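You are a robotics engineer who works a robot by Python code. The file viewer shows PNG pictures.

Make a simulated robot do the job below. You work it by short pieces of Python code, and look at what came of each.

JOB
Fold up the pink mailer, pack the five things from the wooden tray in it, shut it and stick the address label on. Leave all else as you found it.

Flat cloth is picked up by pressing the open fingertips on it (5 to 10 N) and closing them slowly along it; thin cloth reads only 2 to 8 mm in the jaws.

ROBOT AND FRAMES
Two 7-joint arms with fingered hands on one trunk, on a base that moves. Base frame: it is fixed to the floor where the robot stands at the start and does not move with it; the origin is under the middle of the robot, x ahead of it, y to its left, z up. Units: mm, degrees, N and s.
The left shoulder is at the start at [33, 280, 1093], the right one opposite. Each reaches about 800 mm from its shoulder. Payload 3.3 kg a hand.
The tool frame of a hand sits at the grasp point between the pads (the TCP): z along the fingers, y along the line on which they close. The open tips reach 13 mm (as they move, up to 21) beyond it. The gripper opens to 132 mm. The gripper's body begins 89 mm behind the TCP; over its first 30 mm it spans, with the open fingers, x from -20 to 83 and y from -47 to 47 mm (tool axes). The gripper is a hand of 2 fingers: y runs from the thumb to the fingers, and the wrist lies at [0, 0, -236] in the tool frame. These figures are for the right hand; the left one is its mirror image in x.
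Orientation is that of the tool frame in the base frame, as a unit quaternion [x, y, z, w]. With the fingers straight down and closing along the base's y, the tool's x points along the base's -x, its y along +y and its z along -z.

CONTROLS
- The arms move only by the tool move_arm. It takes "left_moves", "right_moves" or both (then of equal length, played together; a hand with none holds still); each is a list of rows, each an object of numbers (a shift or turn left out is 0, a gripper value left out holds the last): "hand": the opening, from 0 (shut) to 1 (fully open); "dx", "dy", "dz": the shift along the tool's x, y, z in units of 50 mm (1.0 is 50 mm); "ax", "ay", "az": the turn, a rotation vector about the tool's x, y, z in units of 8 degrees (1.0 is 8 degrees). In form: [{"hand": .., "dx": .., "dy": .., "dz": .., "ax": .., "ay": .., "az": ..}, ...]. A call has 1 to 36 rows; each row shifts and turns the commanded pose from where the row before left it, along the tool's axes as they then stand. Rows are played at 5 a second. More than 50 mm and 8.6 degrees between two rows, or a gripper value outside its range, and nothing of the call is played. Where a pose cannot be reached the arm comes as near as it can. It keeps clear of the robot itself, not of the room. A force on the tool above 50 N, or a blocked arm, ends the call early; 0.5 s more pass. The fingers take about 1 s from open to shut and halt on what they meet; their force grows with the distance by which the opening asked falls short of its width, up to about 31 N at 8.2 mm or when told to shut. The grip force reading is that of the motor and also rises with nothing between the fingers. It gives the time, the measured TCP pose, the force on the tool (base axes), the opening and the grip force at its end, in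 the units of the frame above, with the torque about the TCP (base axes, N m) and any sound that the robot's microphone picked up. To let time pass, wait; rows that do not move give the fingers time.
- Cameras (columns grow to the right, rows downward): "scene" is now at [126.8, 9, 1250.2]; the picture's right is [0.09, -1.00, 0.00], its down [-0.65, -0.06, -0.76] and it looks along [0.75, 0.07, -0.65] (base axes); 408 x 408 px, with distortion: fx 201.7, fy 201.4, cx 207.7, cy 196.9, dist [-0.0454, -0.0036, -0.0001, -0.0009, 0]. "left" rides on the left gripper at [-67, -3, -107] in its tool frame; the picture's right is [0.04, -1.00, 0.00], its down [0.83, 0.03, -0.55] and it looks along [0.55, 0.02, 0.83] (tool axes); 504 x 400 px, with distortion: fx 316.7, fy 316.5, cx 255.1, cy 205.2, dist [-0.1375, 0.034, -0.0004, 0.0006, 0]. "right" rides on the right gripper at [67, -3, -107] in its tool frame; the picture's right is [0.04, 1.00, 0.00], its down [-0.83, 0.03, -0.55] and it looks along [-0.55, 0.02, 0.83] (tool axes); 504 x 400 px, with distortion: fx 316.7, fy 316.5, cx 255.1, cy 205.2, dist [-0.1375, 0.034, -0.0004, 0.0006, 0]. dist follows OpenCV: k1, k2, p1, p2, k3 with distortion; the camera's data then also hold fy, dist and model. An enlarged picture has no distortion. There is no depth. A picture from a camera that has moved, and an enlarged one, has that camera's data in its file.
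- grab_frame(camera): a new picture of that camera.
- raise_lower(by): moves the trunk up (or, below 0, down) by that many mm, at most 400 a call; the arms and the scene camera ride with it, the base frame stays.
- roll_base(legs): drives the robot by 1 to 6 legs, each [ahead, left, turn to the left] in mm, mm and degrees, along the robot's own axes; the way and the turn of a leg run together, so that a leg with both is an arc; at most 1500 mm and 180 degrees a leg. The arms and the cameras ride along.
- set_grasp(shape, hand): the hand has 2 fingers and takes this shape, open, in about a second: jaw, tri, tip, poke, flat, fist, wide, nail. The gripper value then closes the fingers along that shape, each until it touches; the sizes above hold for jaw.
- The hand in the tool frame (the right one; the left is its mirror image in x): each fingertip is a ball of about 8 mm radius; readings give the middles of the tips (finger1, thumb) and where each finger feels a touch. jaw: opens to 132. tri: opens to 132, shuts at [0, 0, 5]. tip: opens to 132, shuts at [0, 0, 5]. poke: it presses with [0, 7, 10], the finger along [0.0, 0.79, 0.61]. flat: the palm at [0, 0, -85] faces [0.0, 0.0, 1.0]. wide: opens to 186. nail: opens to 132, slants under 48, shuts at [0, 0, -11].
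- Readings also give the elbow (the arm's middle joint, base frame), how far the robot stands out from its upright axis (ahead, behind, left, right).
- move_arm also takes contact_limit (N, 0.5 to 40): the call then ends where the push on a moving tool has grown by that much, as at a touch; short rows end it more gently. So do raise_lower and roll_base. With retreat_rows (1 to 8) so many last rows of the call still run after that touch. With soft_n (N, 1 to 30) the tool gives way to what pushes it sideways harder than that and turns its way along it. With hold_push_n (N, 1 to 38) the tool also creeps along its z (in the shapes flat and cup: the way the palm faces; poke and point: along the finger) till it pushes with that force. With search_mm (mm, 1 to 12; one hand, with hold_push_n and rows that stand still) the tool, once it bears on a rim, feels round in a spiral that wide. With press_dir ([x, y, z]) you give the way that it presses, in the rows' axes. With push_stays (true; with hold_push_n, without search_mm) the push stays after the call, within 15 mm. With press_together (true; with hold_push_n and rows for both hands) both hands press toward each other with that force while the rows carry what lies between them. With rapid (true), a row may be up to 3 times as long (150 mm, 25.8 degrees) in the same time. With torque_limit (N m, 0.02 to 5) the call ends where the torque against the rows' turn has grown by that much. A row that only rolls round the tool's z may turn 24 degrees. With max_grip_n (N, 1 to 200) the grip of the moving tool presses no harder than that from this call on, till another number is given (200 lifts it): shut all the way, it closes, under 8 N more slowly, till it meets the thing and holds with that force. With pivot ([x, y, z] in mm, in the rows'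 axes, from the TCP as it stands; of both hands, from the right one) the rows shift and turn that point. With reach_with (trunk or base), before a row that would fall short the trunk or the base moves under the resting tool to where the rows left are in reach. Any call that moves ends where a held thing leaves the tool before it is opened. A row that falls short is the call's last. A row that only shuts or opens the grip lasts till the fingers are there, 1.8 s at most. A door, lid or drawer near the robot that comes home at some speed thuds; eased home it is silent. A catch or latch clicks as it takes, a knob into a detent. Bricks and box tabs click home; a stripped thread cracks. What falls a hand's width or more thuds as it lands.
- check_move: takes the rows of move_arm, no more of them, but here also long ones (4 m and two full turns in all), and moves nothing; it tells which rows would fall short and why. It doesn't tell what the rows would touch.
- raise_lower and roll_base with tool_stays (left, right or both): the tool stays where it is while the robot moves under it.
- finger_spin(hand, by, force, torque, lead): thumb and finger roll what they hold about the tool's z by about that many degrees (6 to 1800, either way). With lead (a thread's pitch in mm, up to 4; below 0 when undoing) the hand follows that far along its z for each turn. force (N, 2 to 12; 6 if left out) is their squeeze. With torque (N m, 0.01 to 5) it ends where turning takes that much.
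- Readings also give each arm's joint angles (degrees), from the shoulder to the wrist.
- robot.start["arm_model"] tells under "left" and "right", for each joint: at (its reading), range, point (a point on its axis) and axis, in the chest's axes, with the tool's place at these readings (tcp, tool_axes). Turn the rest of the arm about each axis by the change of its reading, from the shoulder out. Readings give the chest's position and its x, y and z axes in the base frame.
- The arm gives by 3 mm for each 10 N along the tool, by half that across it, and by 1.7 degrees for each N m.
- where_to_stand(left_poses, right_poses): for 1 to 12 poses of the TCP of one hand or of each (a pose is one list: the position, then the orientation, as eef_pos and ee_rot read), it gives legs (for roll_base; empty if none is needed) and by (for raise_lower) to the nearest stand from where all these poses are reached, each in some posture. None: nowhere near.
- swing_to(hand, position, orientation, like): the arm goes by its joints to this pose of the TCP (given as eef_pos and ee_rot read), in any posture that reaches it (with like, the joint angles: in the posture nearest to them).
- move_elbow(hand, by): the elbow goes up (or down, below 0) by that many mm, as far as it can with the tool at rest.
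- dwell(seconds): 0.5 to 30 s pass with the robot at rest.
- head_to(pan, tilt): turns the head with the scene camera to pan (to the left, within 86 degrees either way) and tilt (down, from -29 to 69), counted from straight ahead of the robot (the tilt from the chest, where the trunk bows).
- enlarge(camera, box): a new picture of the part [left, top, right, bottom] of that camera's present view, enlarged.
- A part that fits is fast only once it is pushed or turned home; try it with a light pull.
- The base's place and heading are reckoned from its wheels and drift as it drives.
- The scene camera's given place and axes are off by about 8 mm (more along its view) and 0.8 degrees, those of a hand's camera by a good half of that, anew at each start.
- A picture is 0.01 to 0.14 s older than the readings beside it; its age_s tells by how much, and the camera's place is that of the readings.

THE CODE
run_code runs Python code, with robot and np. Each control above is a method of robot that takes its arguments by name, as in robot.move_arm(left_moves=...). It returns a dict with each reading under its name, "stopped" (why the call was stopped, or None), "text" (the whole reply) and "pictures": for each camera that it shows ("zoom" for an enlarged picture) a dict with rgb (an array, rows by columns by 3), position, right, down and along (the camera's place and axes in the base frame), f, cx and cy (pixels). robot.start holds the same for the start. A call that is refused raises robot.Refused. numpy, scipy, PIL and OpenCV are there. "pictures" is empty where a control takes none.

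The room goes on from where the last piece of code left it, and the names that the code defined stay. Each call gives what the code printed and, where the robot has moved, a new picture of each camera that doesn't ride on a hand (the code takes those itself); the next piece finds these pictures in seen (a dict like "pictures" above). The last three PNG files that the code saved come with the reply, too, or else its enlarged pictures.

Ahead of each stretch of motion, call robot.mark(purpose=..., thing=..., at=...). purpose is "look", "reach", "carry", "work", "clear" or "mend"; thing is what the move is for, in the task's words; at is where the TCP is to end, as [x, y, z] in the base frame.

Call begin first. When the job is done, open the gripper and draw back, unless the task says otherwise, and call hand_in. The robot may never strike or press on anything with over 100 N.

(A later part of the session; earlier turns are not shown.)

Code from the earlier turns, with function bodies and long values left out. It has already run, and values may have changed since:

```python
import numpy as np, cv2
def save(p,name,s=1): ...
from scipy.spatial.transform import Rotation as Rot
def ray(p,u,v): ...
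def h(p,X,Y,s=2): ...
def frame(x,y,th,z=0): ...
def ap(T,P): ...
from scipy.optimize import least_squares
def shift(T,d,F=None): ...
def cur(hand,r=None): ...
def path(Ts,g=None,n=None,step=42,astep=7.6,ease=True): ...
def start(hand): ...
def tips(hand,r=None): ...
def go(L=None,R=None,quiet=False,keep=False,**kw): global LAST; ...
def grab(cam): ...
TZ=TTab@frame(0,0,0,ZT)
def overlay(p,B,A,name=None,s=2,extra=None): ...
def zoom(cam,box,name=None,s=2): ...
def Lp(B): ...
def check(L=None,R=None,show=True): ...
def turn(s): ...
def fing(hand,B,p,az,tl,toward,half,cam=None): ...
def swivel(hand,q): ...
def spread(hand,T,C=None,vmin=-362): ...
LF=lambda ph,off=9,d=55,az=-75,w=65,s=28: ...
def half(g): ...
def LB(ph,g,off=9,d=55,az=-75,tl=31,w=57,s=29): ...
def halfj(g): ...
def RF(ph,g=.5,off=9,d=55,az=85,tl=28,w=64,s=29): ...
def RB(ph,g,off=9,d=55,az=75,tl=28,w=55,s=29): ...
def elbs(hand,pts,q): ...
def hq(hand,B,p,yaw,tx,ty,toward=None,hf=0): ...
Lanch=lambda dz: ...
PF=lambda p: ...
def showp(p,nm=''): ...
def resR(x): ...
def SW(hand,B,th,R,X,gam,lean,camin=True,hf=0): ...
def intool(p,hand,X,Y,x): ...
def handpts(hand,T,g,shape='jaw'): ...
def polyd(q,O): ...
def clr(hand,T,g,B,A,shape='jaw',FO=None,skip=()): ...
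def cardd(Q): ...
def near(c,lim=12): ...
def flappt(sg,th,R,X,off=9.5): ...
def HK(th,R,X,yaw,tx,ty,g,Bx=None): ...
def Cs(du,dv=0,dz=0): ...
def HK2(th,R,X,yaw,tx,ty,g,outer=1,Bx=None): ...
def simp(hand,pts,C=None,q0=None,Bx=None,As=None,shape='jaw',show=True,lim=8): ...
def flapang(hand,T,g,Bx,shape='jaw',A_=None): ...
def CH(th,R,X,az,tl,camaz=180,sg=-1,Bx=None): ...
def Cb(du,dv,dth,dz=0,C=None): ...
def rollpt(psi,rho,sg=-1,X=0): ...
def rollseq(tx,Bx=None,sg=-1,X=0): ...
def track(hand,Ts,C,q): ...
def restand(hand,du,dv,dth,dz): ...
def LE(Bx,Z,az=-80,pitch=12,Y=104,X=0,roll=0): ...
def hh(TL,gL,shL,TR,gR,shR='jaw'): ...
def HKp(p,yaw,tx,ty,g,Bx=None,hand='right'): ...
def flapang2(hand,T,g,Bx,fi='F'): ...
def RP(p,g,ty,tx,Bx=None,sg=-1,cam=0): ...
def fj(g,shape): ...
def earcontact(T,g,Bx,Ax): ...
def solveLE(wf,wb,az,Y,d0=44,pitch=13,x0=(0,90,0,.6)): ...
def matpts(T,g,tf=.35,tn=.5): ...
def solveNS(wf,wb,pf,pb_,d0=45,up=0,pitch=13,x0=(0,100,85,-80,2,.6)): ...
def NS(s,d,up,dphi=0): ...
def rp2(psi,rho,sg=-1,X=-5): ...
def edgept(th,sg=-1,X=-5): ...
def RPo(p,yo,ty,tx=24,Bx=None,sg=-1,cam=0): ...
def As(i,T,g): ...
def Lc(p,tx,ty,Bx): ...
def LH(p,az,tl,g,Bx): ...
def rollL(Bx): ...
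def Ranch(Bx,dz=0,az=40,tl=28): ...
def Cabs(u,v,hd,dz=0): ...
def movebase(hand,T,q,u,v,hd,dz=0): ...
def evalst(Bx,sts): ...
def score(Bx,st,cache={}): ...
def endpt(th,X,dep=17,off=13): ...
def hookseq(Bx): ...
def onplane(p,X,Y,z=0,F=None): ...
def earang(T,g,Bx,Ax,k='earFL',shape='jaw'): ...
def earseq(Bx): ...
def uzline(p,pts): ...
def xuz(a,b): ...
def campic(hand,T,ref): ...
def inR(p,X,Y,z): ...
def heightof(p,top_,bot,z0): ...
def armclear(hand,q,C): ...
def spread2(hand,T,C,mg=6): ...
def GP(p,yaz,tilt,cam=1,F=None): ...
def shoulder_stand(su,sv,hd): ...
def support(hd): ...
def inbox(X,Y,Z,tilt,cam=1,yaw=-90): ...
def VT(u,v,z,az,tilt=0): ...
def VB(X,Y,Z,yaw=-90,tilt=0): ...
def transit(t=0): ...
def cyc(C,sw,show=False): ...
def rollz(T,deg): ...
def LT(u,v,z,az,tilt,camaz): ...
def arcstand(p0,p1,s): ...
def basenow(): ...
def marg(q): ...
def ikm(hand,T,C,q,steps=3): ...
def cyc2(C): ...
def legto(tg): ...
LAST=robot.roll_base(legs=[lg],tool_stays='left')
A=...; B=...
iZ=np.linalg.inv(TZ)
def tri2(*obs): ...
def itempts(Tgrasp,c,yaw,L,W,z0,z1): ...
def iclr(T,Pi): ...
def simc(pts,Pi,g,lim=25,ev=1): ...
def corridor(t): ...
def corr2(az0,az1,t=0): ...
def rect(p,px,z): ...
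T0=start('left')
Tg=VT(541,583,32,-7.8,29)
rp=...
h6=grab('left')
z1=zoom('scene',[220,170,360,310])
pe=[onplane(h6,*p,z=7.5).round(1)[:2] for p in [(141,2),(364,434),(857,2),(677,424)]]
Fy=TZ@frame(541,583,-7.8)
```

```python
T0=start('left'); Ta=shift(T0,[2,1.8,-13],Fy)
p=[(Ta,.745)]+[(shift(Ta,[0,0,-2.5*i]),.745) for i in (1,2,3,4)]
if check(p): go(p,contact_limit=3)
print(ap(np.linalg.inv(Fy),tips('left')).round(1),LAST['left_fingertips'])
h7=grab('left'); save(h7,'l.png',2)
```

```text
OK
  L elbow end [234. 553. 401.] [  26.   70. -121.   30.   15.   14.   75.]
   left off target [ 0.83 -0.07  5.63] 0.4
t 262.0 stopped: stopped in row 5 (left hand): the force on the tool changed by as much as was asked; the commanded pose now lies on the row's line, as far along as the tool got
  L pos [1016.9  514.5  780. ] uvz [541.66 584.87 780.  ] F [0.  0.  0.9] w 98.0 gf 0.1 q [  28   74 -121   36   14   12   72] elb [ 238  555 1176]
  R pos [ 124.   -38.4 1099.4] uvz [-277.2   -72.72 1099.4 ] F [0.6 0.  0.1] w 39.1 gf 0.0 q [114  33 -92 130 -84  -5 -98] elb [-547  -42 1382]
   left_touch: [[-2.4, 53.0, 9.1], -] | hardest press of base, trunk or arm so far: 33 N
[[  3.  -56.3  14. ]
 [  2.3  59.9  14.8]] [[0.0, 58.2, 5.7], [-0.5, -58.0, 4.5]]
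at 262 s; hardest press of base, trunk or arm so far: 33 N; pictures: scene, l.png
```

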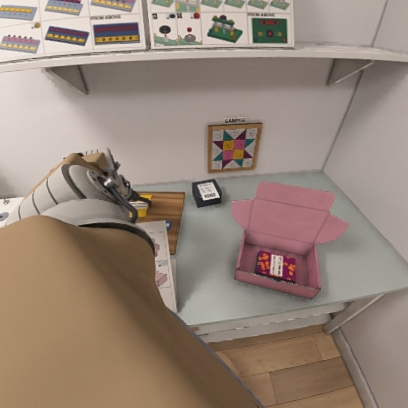

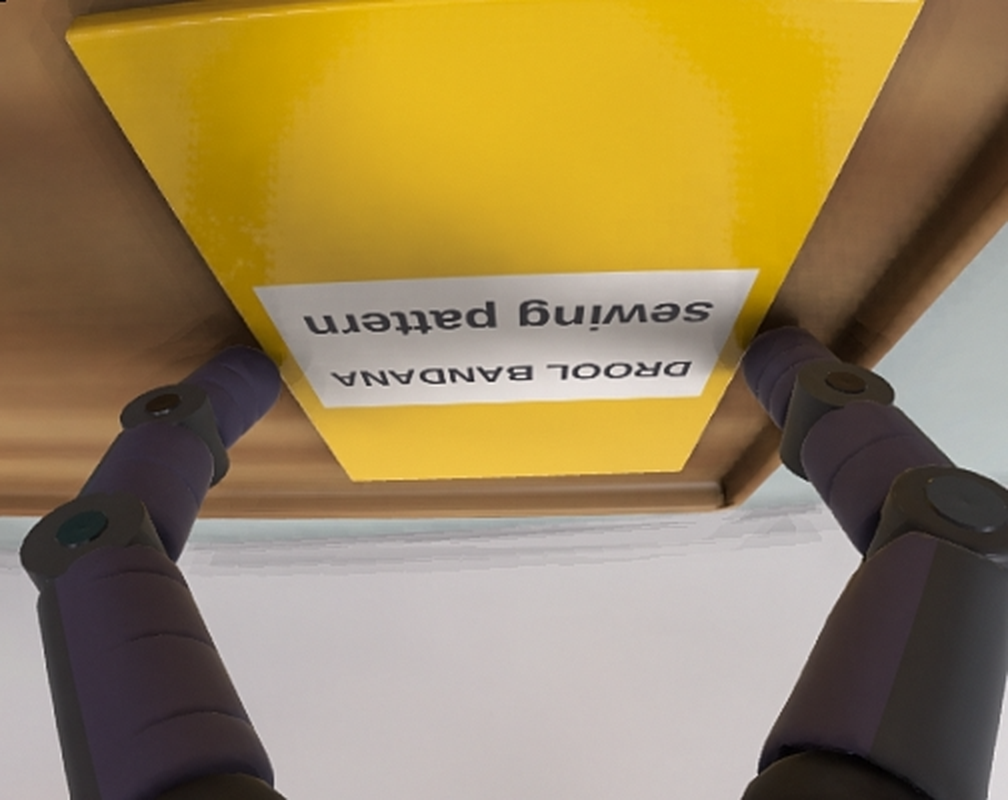

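```python
T0=cur('left'); pd=[float(x) for x in T0[:3,:3].T@np.array([0,0,-1.])]
go([(T0,None)]*3+[(T0,.68),(T0,.6),(T0,.5),(T0,.5)],hold_push_n=7,press_dir=pd,max_grip_n=12)
print(ap(np.linalg.inv(Fy),tips('left')).round(1),LAST['left_fingertips'])
h7=grab('left'); save(h7,'l.png',2)
```

```text
left off target [ 0.1  0.2 -0.1] 0.2
t 263.5 stopped: None
  L pos [1017.   514.7  779.9] uvz [541.73 585.08 779.9 ] F [-1.1 -0.4  7.5] w 97.9 gf 4.7 q [  27   73 -120   35   15   12   72] elb [ 236  555 1174]
  R pos [ 123.6  -38.4 1099.4] uvz [-277.6   -72.77 1099.4 ] F [-0.5 -0.3  0.1] w 39.1 gf 0.1 q [114  33 -92 130 -84  -5 -97] elb [-547  -44 1379]
   left_mean force: [-0.48, -0.46, 6.1] | left_touch: [[-3.6, 56.9, 10.1], [-3.2, -54.8, 10.0]] | right_mean force: [-0.18, -0.25, 0.1] | hardest press of base, trunk or arm so far: 33 N
[[  2.6 -54.7  14.4]
 [  2.9  59.1  15.8]] [[-0.4, 56.9, 5.0], [0.7, -56.9, 3.9]]
at 264 s; hardest press of base, trunk or arm so far: 33 N; pictures: scene, l.png
```

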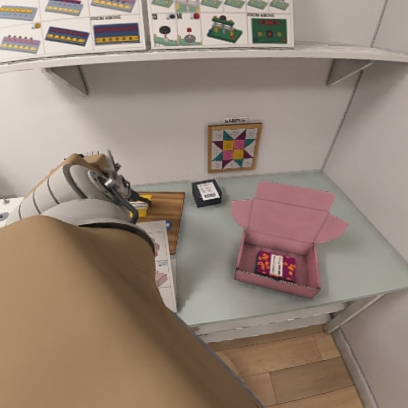

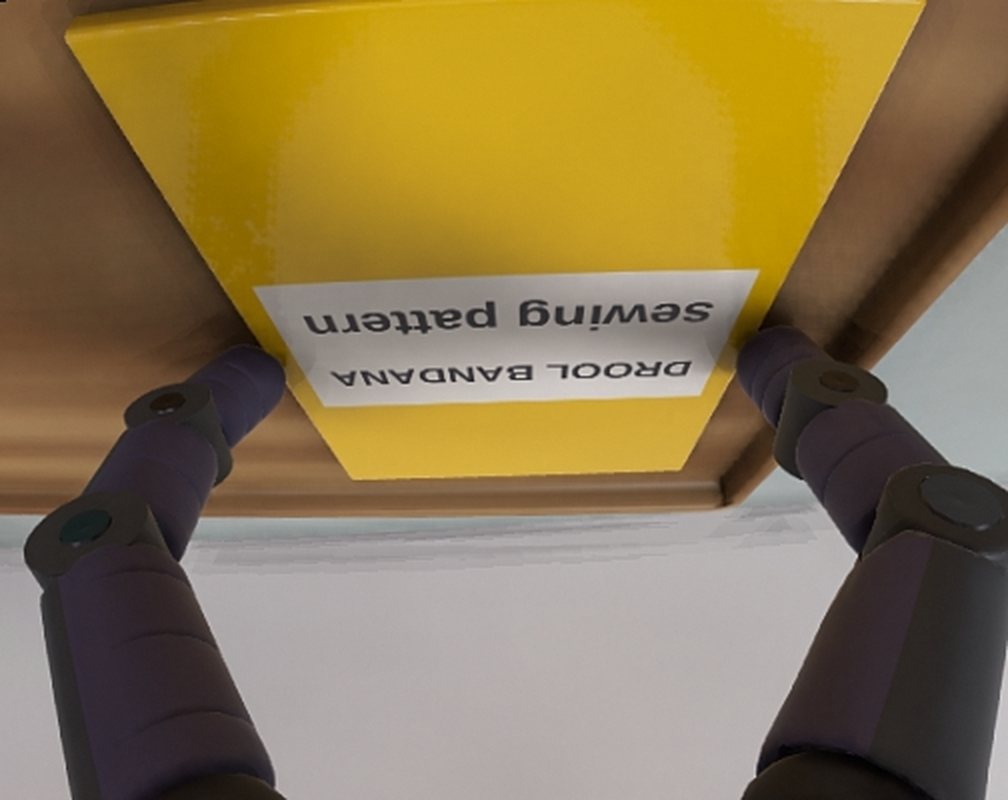

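```python
T0=cur('left')
go([(T0,.4)]*7,hold_push_n=3,press_dir=pd,max_grip_n=14)
print(ap(np.linalg.inv(Fy),tips('left')).round(1),LAST['left_fingertips'])
h7=grab('left'); save(h7,'l.png',2)
```

```text
left off target [-0.6 -0.9  3.1] 0.1
t 265.4 stopped: None
  L pos [1016.4  513.8  783. ] uvz [541.25 584.12 783.  ] F [-0.3 -1.8  5. ] w 84.3 gf 10.4 q [  29   74 -121   36   14   12   71] elb [ 236  555 1182]
  R pos [ 123.8  -38.5 1099.4] uvz [-277.39  -72.85 1099.4 ] F [-0.2 -0.3  0.1] w 39.1 gf 0.0 q [114  33 -92 130 -84  -5 -97] elb [-545  -43 1380]
   left_mean force: [-0.44, -0.8, 5.01] | left_touch: [[-2.6, 51.3, 12.9], [-1.8, -50.8, 11.5]] | right_mean force: [-0.05, 0.0, 0.04] | hardest press of base, trunk or arm so far: 33 N
[[  1.9 -49.2  17.5]
 [  2.6  48.6  17.5]] [[-0.7, 50.3, 4.8], [0.1, -47.5, 5.1]]
at 265 s; hardest press of base, trunk or arm so far: 33 N; pictures: scene, l.png
```

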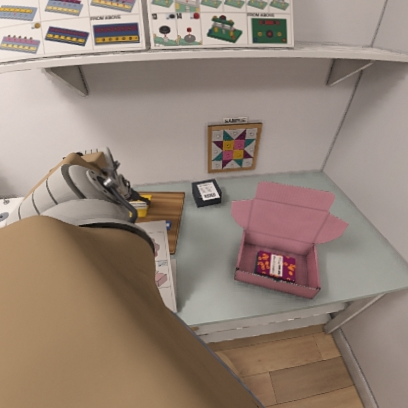

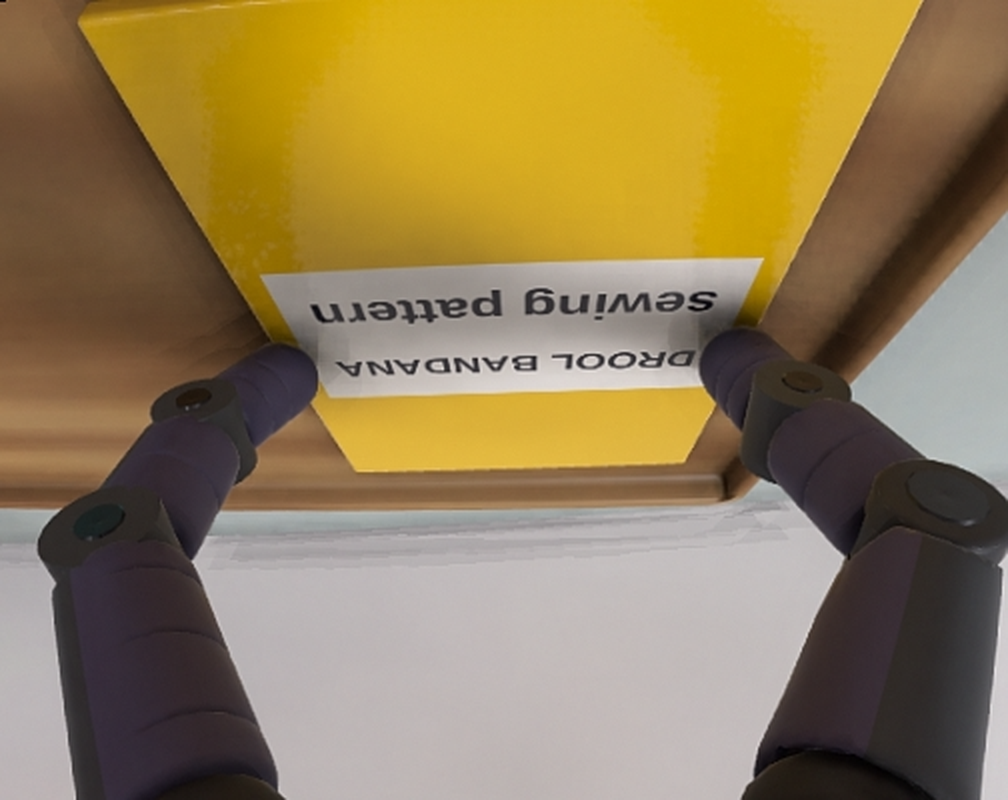

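```python
T0=cur('left')
p=[(shift(T0,[0,0,z]),None) for z in (2,5,10,18,26)]
robot.mark(purpose='carry',thing='sewing pattern',at=[float(x) for x in VB(0,-20,36)[:3,3]])
go(p,keep=True,max_grip_n=11)
print(ap(np.linalg.inv(Fy),tips('left')).round(1),LAST['left_fingertips'])
h8=grab('left'); save(h8,'l.png',2)
```

```text
left off target [-1.5  2.1 -2.5] 0.4
t 266.9 stopped: None
  L pos [1014.9  515.9  806.5] uvz [539.5  586.02 806.5 ] F [-0.2 -0.1 -0.3] w 81.4 gf 10.9 q [  39   82 -122   48    8    9   62] elb [ 244  565 1217]
  R pos [ 123.8  -38.3 1099.5] uvz [-277.41  -72.65 1099.5 ] F [ 0.1 -0.2 -0.4] w 39.1 gf 0.1 q [114  33 -92 130 -84  -5 -98] elb [-549  -41 1383]
   left_touch: [[-2.5, 49.9, 13.6], [-2.0, -52.9, 13.3]] | hardest press of base, trunk or arm so far: 33 N
[[  0.7 -46.2  40.2]
 [  0.8  51.5  41. ]] [[-0.2, 49.0, 5.8], [0.0, -48.7, 5.4]]
at 267 s; hardest press of base, trunk or arm so far: 33 N; pictures: scene, l.png
```

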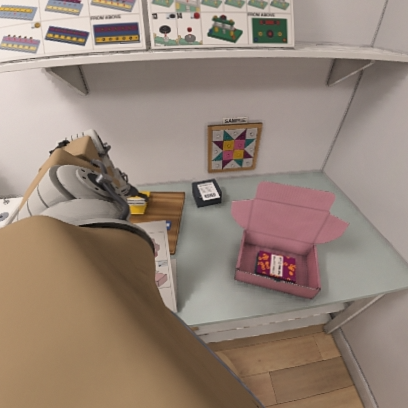

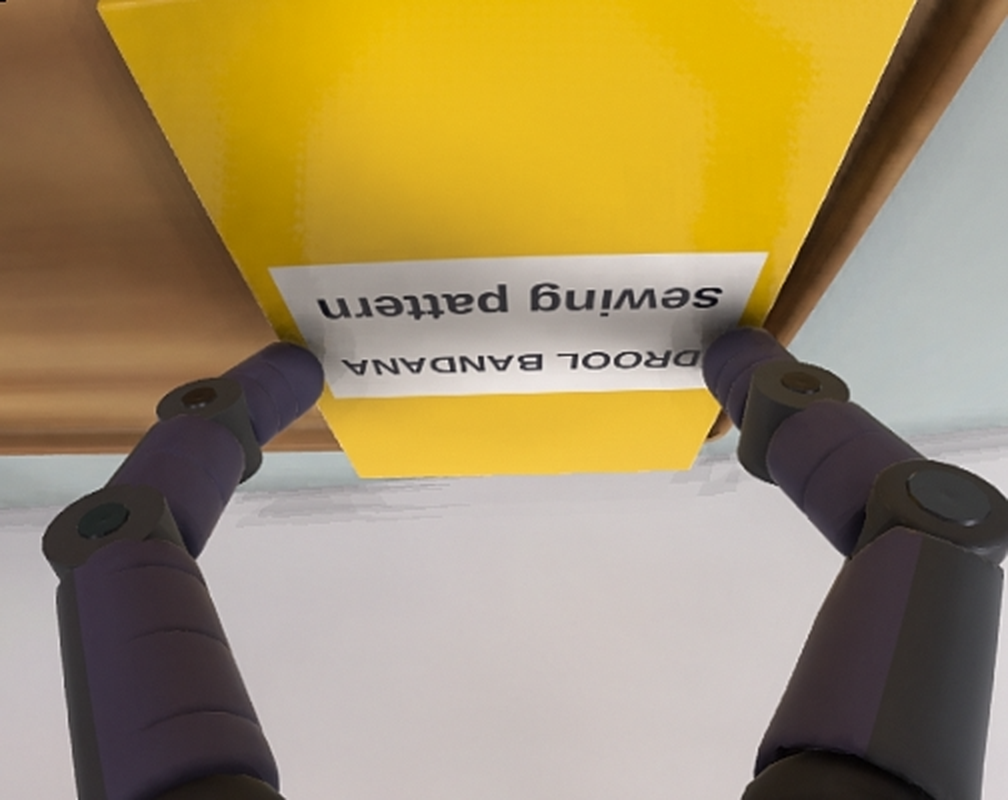

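```python
T0=start('left'); Pi=itempts(cur('left'),(542,585.5),-7.8,148,105,28,32)
Tp=VB(1,-18,38,-90,28)
cp=path([T0,VT(525,560,70,-12,29),VT(460,440,105,-28,27),VT(375,335,118,-45,24),VB(5,245,122,-52,22),VB(-25,140,124,-80,24),VB(-4,0,114,-90,27),VB(0,-16,70,-90,28),Tp],step=36,astep=6.5)
simc(cp,Pi,.62,lim=40); check(cp)
```

```text
0 [532 573  62] [  46   87 -121   56    2    7   54] 0.0  | 
1 [516 550  80] [  54   93 -118   68   -6    3   43] 0.0  | 
2 [501 522  91] [  57   96 -113   75  -12   -1   36] 0.0  | 
3 [485 490 100] [  59   98 -109   82  -17   -4   32] 0.0  | 
4 [469 458 106] [  60   98 -105   87  -21   -7   29] 0.0  | 
5 [450 429 111] [  61   98 -103   92  -25  -10   27] 0.0  | 
6 [429 398 116] [  62   97 -100   96  -29  -13   26] 0.0  | disp:27(it)
7 [407 368 119] [ 64  95 -98 100 -33 -15  26] 0.0  | disp:25(it)
8 [384 344 122] [ 65  94 -96 104 -36 -17  25] 0.0  | disp:30(it)
9 [360 329 123] [ 65  93 -96 107 -37 -18  23] 0.0  | disp:30(it)
10 [335 318 124] [ 65  93 -96 111 -38 -19  19] 0.0  | 
11 [309 309 125] [ 65  93 -96 115 -38 -19  16] 0.0  | 
12 [284 300 126] [ 65  92 -96 118 -39 -20  13] 0.0  | 
13 [262 290 126] [ 65  91 -95 120 -40 -20  10] 0.0 card:35(wrist) | 
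14 [242 278 127] [ 65  89 -95 121 -41 -19   6] 0.0 card:36(wrist) | spL:27(it) inL:32(it) wingL:34(it)
15 [224 262 128] [ 66  86 -94 122 -42 -19   3] 0.0  | wingL:18(it) spL:21(it) inL:21(it)
16 [208 244 128] [ 67  83 -94 121 -43 -17  -1] 0.0  | wingL:20(it) spL:22(it) inL:22(it) lid:33(it) back:35(it)
17 [193 223 128] [ 68  79 -93 119 -45 -16  -4] 0.0  | inL:24(it) spL:24(it) lid:31(it) wingL:31(it) front:34(it) back:39(it)
18 [180 200 129] [ 69  74 -93 116 -46 -14  -7] 0.0 spL:37(Ftip) sideL:37(Ftip) inL:38(Ftip) front:40(Ftip) earFL:40(Ftip) | spL:28(it) inL:28(it) front:31(it) lid:40(it)
19 [167 168 128] [ 70  68 -92 113 -47 -13  -7] 0.0 inL:37(Ttip) spL:37(Ttip) sideL:39(Ttip) front:39(Ftip) | inL:30(it) spL:30(it) front:31(it)
20 [156 128 126] [ 71  61 -92 106 -48 -12  -8] 0.0 lid:39(Tprox) front:40(Ftip) | inL:31(it) spL:31(it) front:33(it) lid:37(it)
21 [147  91 123] [ 72  54 -92  98 -48 -10 -10] 0.0 lid:31(Tprox) | lid:32(it) inL:33(it) spL:33(it) front:34(it) back:39(it)
22 [141  66 118] [ 72  49 -92  92 -48  -7 -14] 0.0 lid:24(Tprox) | lid:29(it) front:33(it) back:34(it)
23 [139  52  85] [ 68  45 -93  85 -42  -6 -18] 0.0 lid:18(Tprox) back:22(Ttip) front:27(Ftip) | back:25(it) lid:25(it) inR:27(it) spR:28(it) front:29(it) wingR:37(it)
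24 [138  49  57] [ 65  42 -94  79 -38  -5 -21] 0.0 lid:15(Tprox) back:18(Tmid) inL:26(cam) spL:26(cam) front:26(Ftip) sideL:30(cam) earBL:40(cam) | back:23(it) inR:24(it) front:28(it) base:33(it) lid:39(it)
25 [138  48  42] [ 64  41 -95  76 -36  -4 -22] 0.0 lid:14(Tprox) inL:14(cam) spL:14(cam) back:15(Tprox) sideL:19(cam) front:23(Fprox) base:28(Ftip) earBL:28(cam) earFL:29(cam) table:30(Ftip) flap:39(wrist) | base:19(it) back:23(it) inR:24(it) front:27(it)
OK
  L elbow end [221. 354. 406.] [ 64.  41. -95.  76. -36.  -4. -22.]
at 267 s; hardest press of base, trunk or arm so far: 33 N; pictures: scene
```

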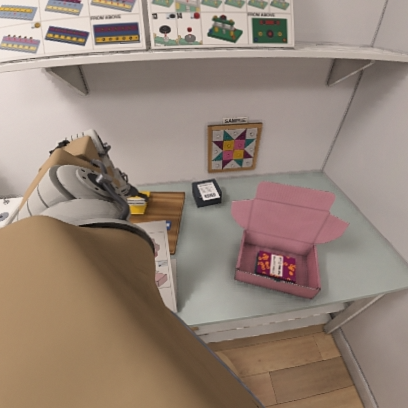

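```python
Tp=VB(1,-14,38.5,-90,28)
cp=path([T0,VT(525,560,70,-12,29),VT(460,440,107,-28,27),VT(372,337,120,-45,24),VB(0,245,124,-52,22),VB(-27,140,124,-80,24),VB(-4,2,114,-90,27),VB(0,-12,70,-90,28),Tp],step=36,astep=6.5)
if check(cp): go(cp,keep=True)
print(ap(np.linalg.inv(B),tips('left')).round(1))
h4=grab('left'); overlay(h4,B,A,'l.png'); z1=zoom('scene',[220,170,360,310],'z1.png')
```

```text
OK
  L elbow end [223. 358. 407.] [ 63.  42. -94.  77. -37.  -4. -22.]
   left off target [-5.22  1.16  2.09] 0.6
t 272.6 stopped: None
  L pos [548.2  35.7 806. ] uvz [134.8   52.52 806.  ] F [ 0.8  2.6 16.2] w 80.7 gf 11.0 q [ 62  43 -92  79 -38  -6 -23] elb [ 222  361 1167]
  R pos [ 122.   -36.8 1100.5] uvz [-279.38  -71.38 1100.5 ] F [-0.1  0.5 -0.6] w 39.1 gf 0.0 q [114  33 -92 130 -84  -6 -97] elb [-547  -43 1382]
   left_touch: [[-3.1, 50.0, 13.7], [-1.8, -53.4, 12.0]] | hardest press of base, trunk or arm so far: 33 N
[[-53.3 -15.2  40.4]
 [ 44.6 -16.4  40. ]]
at 273 s; hardest press of base, trunk or arm so far: 33 N; pictures: scene, l.png, z1.png
```

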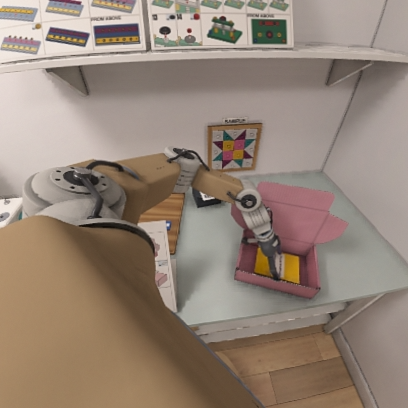

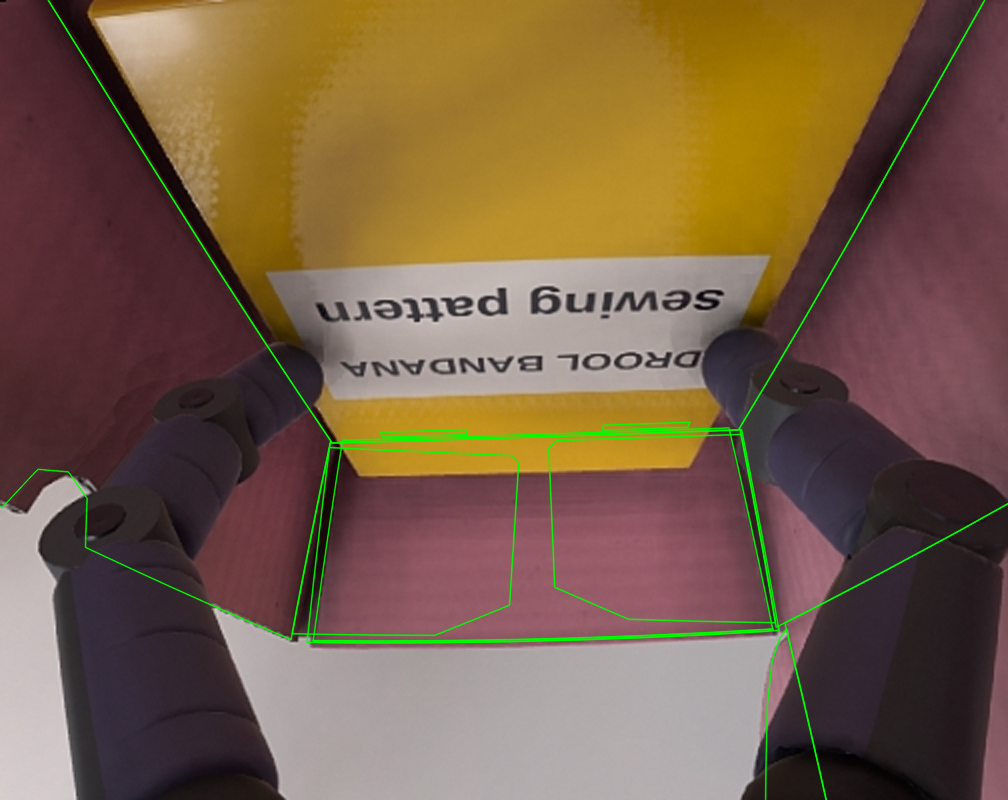

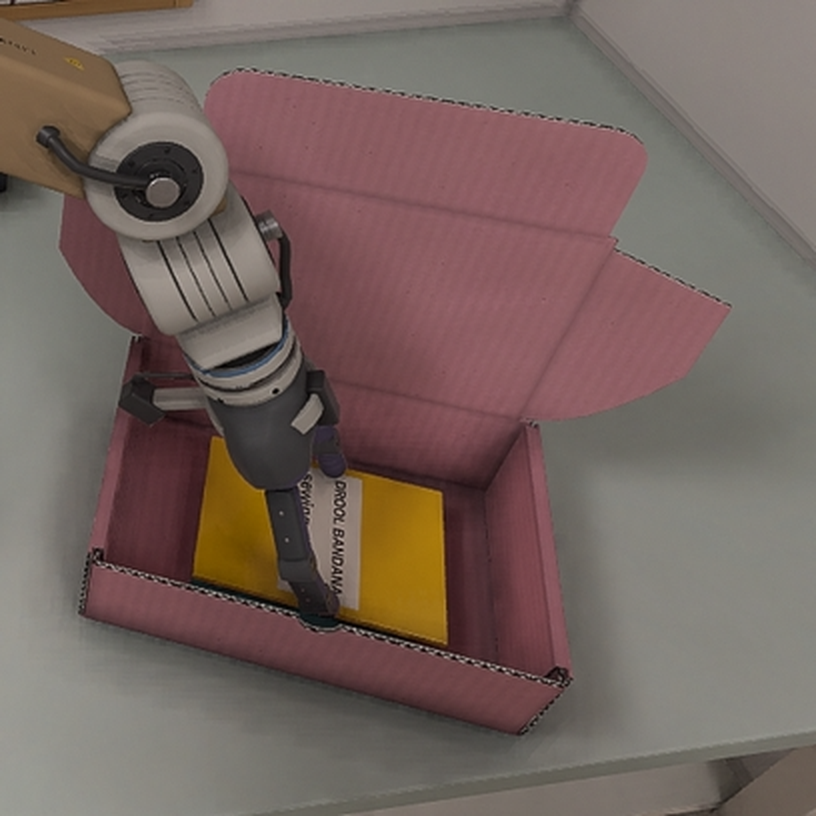

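```python
T0=shift(start('left'),[0,0,5])
Tg=VT(396,472.5,32,-98.6,0)
rp=path([T0,VB(-2,-10,80,-90,24),VB(-6,20,116,-90,16),VB(-22,150,120,-88,8),VB(5,250,120,-82,3),VT(352,335,110,-101),VT(388,430,72,-98.6),shift(Tg,[-1,-5,12],TZ),Tg],[.74,.72,.66,.55,.48,.44,.42,.42,.42])
simp('left',rp[:6],lim=30)
if check([(T0,.74)]+rp+[(shift(Tg,[0,0,-22]),.42)]):
    robot.mark(purpose='clear',thing='sewing pattern',at=[float(x) for x in VB(-6,20,116)[:3,3]])
    go([(T0,.74)],keep=True,quiet=True); print(LAST['stopped'],LAST['left_width'])
    if not LAST['stopped']:
        robot.mark(purpose='reach',thing='bias binding',at=[float(x) for x in shift(Tg,[0,0,-19])[:3,3]])
        go(rp,keep=True)
h9=grab('left'); save(h9,'l.png',2); z1=zoom('scene',[220,170,360,310]); overlay(z1,B,A,'z1.png');
```

```text
0 [ -1 -10  71] [ 66  43 -91  81 -44  -7 -19] e 0.0 elb [227 357 421] back:14(Ttip) lid:15(Tdist) front:19(Ftip) armcard 178
1 [ -4   5 109] [ 73  43 -91  87 -57  -8 -12] e 0.0 elb [233 350 448] lid:23(Tprox) armcard 208
2 [ -8  37 122] [ 76  46 -91  91 -64  -9  -8] e 0.0 elb [239 359 460] lid:28(Tprox) armcard 219
3 [-15  77 124] [ 76  51 -91  98 -66 -10  -6] e 0.0 elb [250 384 465]  armcard 219
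4 [-21 120 125] [ 76  57 -92 105 -68 -10  -4] e 0.0 elb [259 413 470]  armcard 203
5 [-21 160 125] [ 76  63 -92 108 -70 -10  -5] e 0.0 elb [264 440 475]  armcard 175
OK
  L elbow end [256. 533. 460.] [  55.   78. -106.   62.  -40.   15.  -42.]
None 84.5
   left off target [-1.73  1.28 -3.5 ] 0.5
t 277.8 stopped: None
  L pos [856.9 422.  794.5] uvz [394.13 473.56 794.5 ] F [ 0.1 -0.7 -0.2] w 56.0 gf 0.1 q [  55   82 -100   68  -45   11  -44] elb [ 255  548 1235]
  R pos [ 122.2  -38.  1098.8] uvz [-279.04  -72.55 1098.8 ] F [-0.8  1.1 -0.2] w 39.1 gf 0.1 q [114  33 -92 130 -84  -6 -97] elb [-546  -45 1381]
   hardest press of base, trunk or arm so far: 33 N
at 278 s; hardest press of base, trunk or arm so far: 33 N; pictures: scene, l.png, z1.png
```

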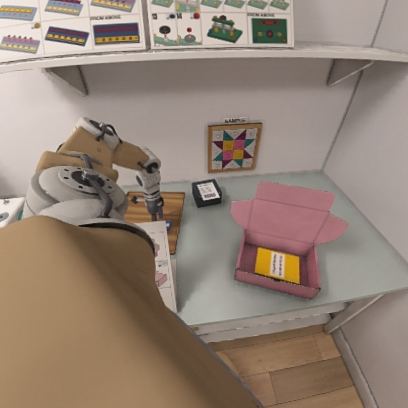

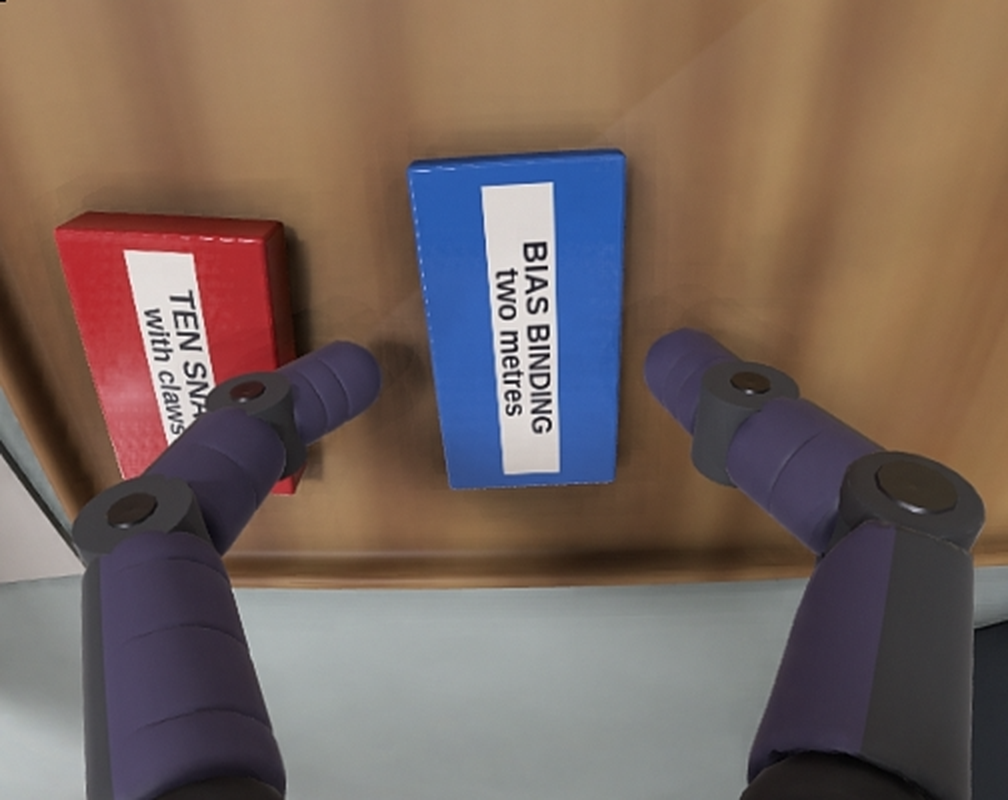

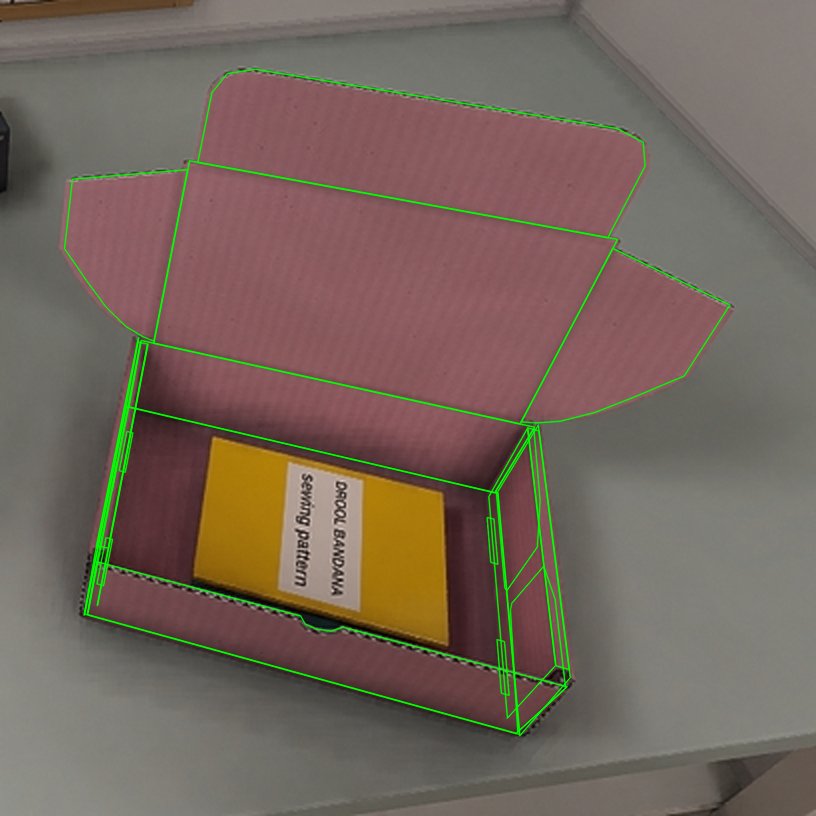

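```python
cb=rect(h9,[(408,169),(626,156),(614,482),(450,489)],11).mean(0)
print([onplane(h9,*p,z=17).round(1)[:2] for p in [(55,231),(269,240),(294,491)]])
tc=ap(iZ,tips('left')).mean(0); T0=start('left')
Ta=shift(T0,[cb[0]-tc[0],cb[1]-tc[1],17-tc[2]],TZ)
p=[(Ta,.4)]+[(shift(Ta,[0,0,-2.5*i]),.4) for i in (1,2,3,4)]
if check(p):
    go(p,contact_limit=2); print(ap(iZ,tips('left')).round(1))
    T0=cur('left'); go([(T0,.15)],max_grip_n=9,keep=True); print(LAST['left_fingertips'])
h3=grab('left'); save(h3,'l.png',1)
```

```text
11 centre [397.6 471.9] sides 43.7 83.2 az -8.0 -98.2
[array([305.5, 522.7]), array([351.3, 509.7]), array([331.2, 445.5])]
OK
  L elbow end [257. 532. 456.] [  52.   78. -102.   61.  -42.   14.  -43.]
   left off target [-0.78  0.26  4.7 ] 0.5
t 279.5 stopped: stopped in row 4 (left hand): the force on the tool changed by as much as was asked; the commanded pose now lies on the row's line, as far along as the tool got
  L pos [860.7 418.5 780.8] uvz [398.32 470.55 780.8 ] F [-0.4 -0.3  1.3] w 52.9 gf 0.1 q [  53   79 -101   64  -43   13  -44] elb [ 256  540 1224]
  R pos [ 122.3  -38.  1098.7] uvz [-278.94  -72.53 1098.7 ] F [-0.1  0.3  0.8] w 39.1 gf 0.0 q [114  33 -92 130 -84  -6 -97] elb [-546  -45 1381]
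   left_touch: [[1.5, 35.4, 15.2], -] | hardest press of base, trunk or arm so far: 33 N
[[364.6 475.5  14.8]
 [432.8 464.8  14.8]]
   left off target [-0.5  0.  -0.2] 0.1
t 280.5 stopped: None
  L pos [860.2 418.5 780.6] uvz [397.83 470.49 780.6 ] F [ 0.8 -0.1  3.2] w 41.2 gf 8.5 q [  53   79 -101   64  -43   13  -44] elb [ 256  540 1224]
  R pos [ 122.3  -38.  1098.8] uvz [-278.94  -72.53 1098.8 ] F [-0.4  0.4  0. ] w 39.1 gf 0.1 q [114  33 -92 130 -84  -5 -97] elb [-546  -45 1381]
   left_mean force: [-0.04, 0.2, 1.83] | left_touch: [[0.4, 23.8, 5.8], [0.3, -22.2, 5.6]] | right_mean force: [0.09, 0.04, -0.27] | hardest press of base, trunk or arm so far: 33 N
[[0.1, 27.4, 5.1], [-0.3, -28.2, 4.4]]
at 281 s; hardest press of base, trunk or arm so far: 33 N; pictures: scene, l.png
```

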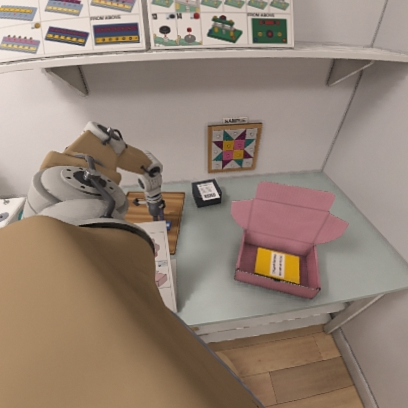

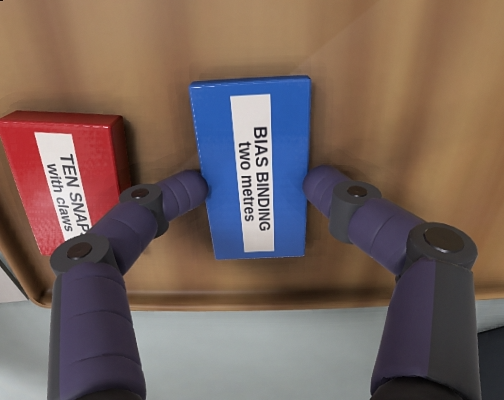

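```python
Tp=VB(20,-42,44.5,-90,4)
cp=path([T0,VT(395,462,55,-98.6),VT(380,405,95,-100),VT(340,328,112,-102),VB(0,245,116,-82),VB(-18,150,116,-88),VB(4,10,108,-90,2),VB(17,-36,75,-90,3),Tp])
Tp=VB(20,-42,44.5,-90,0); cp=path([T0,VT(395,462,55,-98.6),VT(380,405,95,-100),VT(340,328,112,-102),VB(0,245,116,-82),VB(-18,150,116,-88),VB(4,10,108,-90),VB(17,-36,75,-90),Tp])
Pi=itempts(T0,(398,471),-98.2,85,45,4.5,12); simc(cp[-5:],Pi,.3,lim=25)
if check(cp):
    robot.mark(purpose='carry',thing='bias binding',at=[float(x) for x in Tp[:3,3]])
    go(cp,keep=True)
print(ap(np.linalg.inv(B),tips('left')).round(1))
h4=grab('left'); save(h4,'l.png',1)
```

```text
0 [160 106 117] [ 78  32 -89  75 -81  -9  -8] 0.0  | 
1 [152  69 113] [ 79  23 -91  60 -79  -6 -14] 0.0 lid:22(Tprox) | 
2 [145  32  93] [ 78  10 -97  35 -75   0 -24] 0.0 lid:11(Tprox) | 
3 [144  19  67] [  77   -3 -127   18  -63   29  -18] 0.0 lid:4(Tprox) back:17(Tmid) flap:25(wrist) | 
4 [145  16  50] [  75   -4 -140   18  -53   38   -8] 0.0 lid:2(Tprox) back:10(Tmid) flap:23(wrist) | 
OK
  L elbow end [ 58. 208. 419.] [  75.   -4. -140.   18.  -53.   38.   -8.]
   left off target [268.74 331.67  57.5 ] 14.8
t 282.0 stopped: stopped in row 6 (left hand): the held thing left the tool; the commanded pose is now the measured one
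  L pos [822.2 330.4 868. ] uvz [370.85 378.42 868.  ] F [0.5 0.2 0.4] w 22.1 gf 9.0 q [ 67  81 -88  81 -68   0 -36] elb [ 263  533 1251]
  R pos [ 122.3  -36.3 1100.7] uvz [-279.15  -70.85 1100.7 ] F [-0.4 -0.6 -0.1] w 39.1 gf 0.1 q [114  33 -92 130 -84  -5 -97] elb [-546  -45 1381]
   hardest press of base, trunk or arm so far: 33 N
[[ 59.7 377.5 103.3]
 [ 88.6 385.3 103.7]]
at 282 s; hardest press of base, trunk or arm so far: 33 N; pictures: scene, l.png
```

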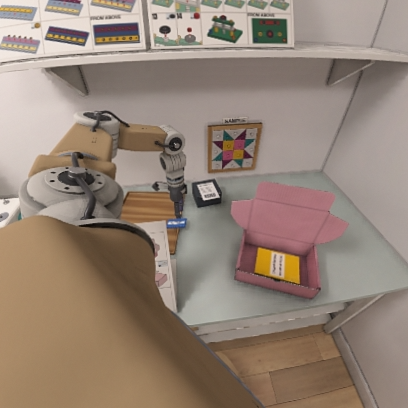

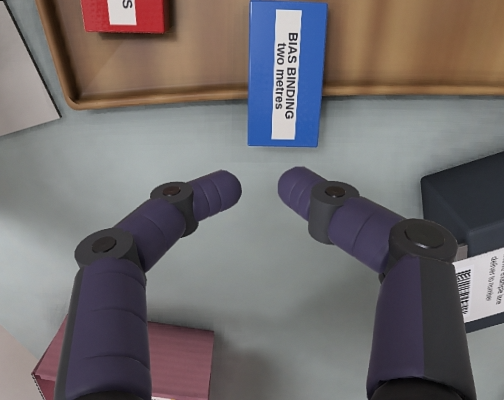

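```python
print(LAST['text'][:600])
ha=zoom('left',[170,0,400,182],'ha.png'); zb=zoom('scene',[155,202,199,246],'zb.png')
```

```text
time: 282.0
left_eef_pos: [822.2, 330.4, 868.0]
left_ee_rot: [-0.593, 0.805, -0.002, -0.002]
left_contact_force: [0.5, 0.2, 0.4]
left_moment: [-0.03, 0.03, 0.02]
left_width: 22.1
left_grasp_force: 9.0
left_shape: jaw
left_fingertips: [[0.8, 13.1, 3.7], [0.7, -16.8, 3.3]]
left_joint angles: [67.2, 81.4, -88.0, 81.1, -68.4, -0.2, -36.2]
left_elbow: [733.9, 496.7, 1251.2]
right_eef_pos: [122.3, -36.3, 1100.7]
right_ee_rot: [0.857, -0.458, 0.202, 0.124]
right_contact_force: [-0.4, -0.6, -0.1]
right_moment: [-0.02, 0.01, -0.01]
right_width: 39.1
right_grasp_force: 0.1
right_shape: jaw
right_fingert
at 282 s; hardest press of base, trunk or arm so far: 33 N; pictures: ha.png, zb.png
```

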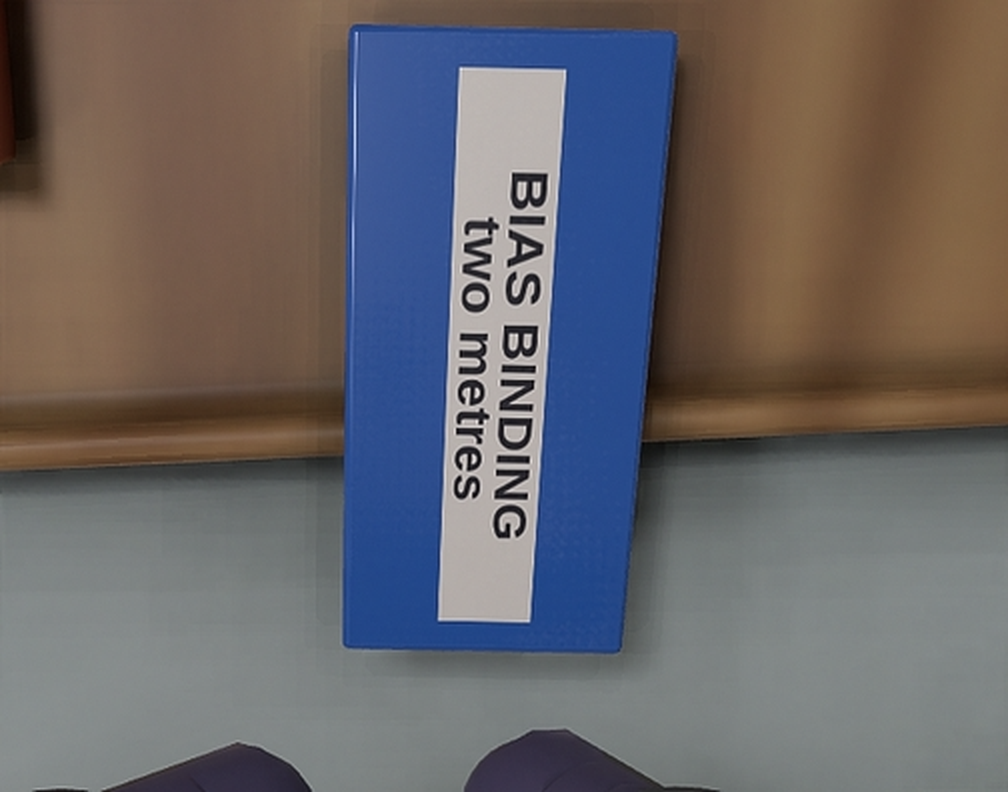

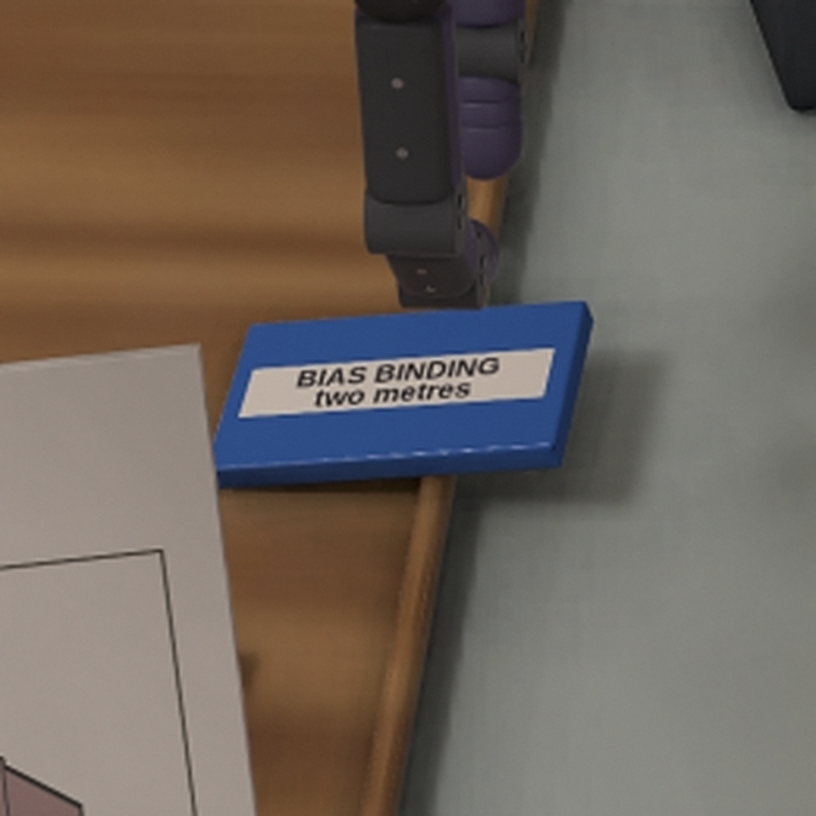

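```python
px=[(350,26),(677,32),(621,653),(343,647)]; pz_=[(214,470),(249,325),(585,302),(553,448)]
for a_,b_ in zip(px,pz_): print(tri2((ha,*a_),(zb,*b_)))
def bluepose(x): 
    return TZ@frame(x[0],x[1],x[3],x[2])@np.block([[Rot.from_euler('y',-x[4],degrees=True).as_matrix(),np.zeros((3,1))],[np.zeros((1,3)),np.ones((1,1))]])
cs_=np.array([[-42.5,-22.3,0],[-42.5,22.3,0],[42.5,22.3,0],[42.5,-22.3,0]])
def rb(x):
    out=[]
    for c,a_ in zip(ap(bluepose(x),cs_),px):
        o,d=ray(*h(ha,*a_)); out+=list(np.cross(c-o,d))
    return out
sB=least_squares(rb,[390,410,18,-100,10]); print(sB.x.round(1),np.abs(sB.fun).max(), ap(iZ@bluepose(sB.x),cs_).round(1))
print('rim',[onplane(ha,*p,z=15).round(1)[:2] for p in [(300,435),(700,415),(300,457),(700,440)]],[onplane(ha,*p,z=5).round(1)[:2] for p in [(300,395),(700,378)]])
```

```text
(array([381.1, 445.1,  12.3]), np.float64(3.0))
(array([423.7, 435.9,  12.6]), np.float64(2.0))
(array([405. , 356. ,  27.1]), np.float64(1.3))
(array([361.7, 366.6,  27.9]), np.float64(1.8))
[ 392.5  402.7   17.2 -103.8   13. ] 0.14200211003908692 [[380.7 448.3   7.7]
 [424.  437.6   7.7]
 [404.3 357.2  26.8]
 [361.  367.8  26.8]]
rim [array([361.1, 398.7]), array([421.9, 388.2]), array([360.3, 395.5]), array([421.7, 384.4])] [array([361.6, 402.5]), array([424.3, 391.1])]
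at 282 s; hardest press of base, trunk or arm so far: 33 N; pictures: none, as the robot has not moved
```

```python
Tg=VT(394.8,412,24,-103.8,0)
p=path([cur('left'),VT(390,406,62,-103.5),Tg],[.15,.38,.4])
if check(p):
    robot.mark(purpose='mend',thing='bias binding',at=[float(x) for x in shift(Tg,[0,0,-9])[:3,3]])
    go(p,keep=True,max_grip_n=14)
    h3=grab('left'); save(h3,'l0.png',1)
    print(ap(np.linalg.inv(bluepose(sB.x)),tips('left')).round(1),ap(iZ,tips('left')).round(1))
    overlay(h3,B,A,'l0.png',extra=ap(bluepose(sB.x),cs_));
```

```text
OK
  L elbow end [261. 510. 452.] [ 56.  73. -94.  62. -52.   8. -48.]
   left off target [-0.27 -0.81  2.  ] 0.1
t 283.3 stopped: None
  L pos [849.8 360.  792. ] uvz [394.63 411.16 792.  ] F [-0.3  0.9 -1. ] w 52.6 gf 0.1 q [ 55  75 -93  63 -52   8 -48] elb [ 257  514 1215]
  R pos [ 122.3  -38.1 1099. ] uvz [-278.93  -72.63 1099.  ] F [0.9 0.6 0.3] w 39.1 gf 0.1 q [114  33 -92 130 -84  -5 -97] elb [-546  -45 1381]
   hardest press of base, trunk or arm so far: 33 N
[[ -6.4 -34.3  10.1]
 [ -6.2  35.3  10.8]] [[361.2 419.2  25.7]
 [428.8 402.6  26.3]]
at 283 s; hardest press of base, trunk or arm so far: 33 N; pictures: scene, l0.png
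```

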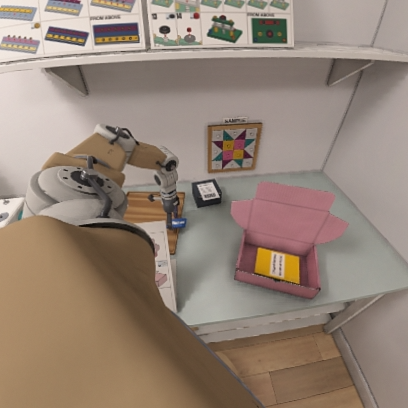

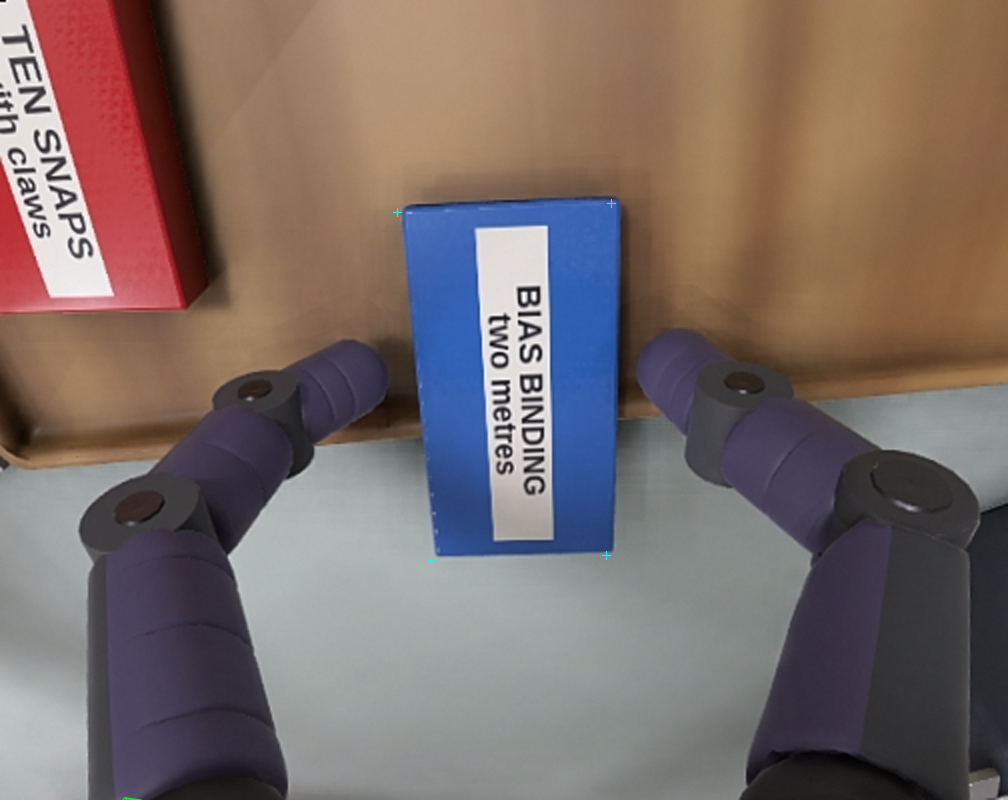

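```python
for a_,b_ in (((459,68),(476,228)),((566,70),(547,225)),((530,622),(553,539)),((438,620),(493,540))): print(tri2((ha,*a_),(h3,*b_)))
print([onplane(h3,*p,z=15).round(1)[:2] for p in [(400,415),(640,398)]],[onplane(h3,*p,z=4.5).round(1)[:2] for p in [(400,388),(630,372)]])
print(ap(iZ,tips('left')).round(1))
```

```text
(array([394.8, 439.8,   4.8]), np.float64(0.5))
(array([409.5, 436.3,   5.1]), np.float64(0.6))
(array([391.6, 364. ,  23.8]), np.float64(0.7))
(array([377. , 367.6,  23.5]), np.float64(0.5))
[array([365.6, 404.6]), array([421. , 393.6])] [array([364.5, 406.1]), array([420.5, 394.7])]
[[361.2 419.2  25.7]
 [428.8 402.6  26.3]]
at 283 s; hardest press of base, trunk or arm so far: 33 N; pictures: none, as the robot has not moved
```

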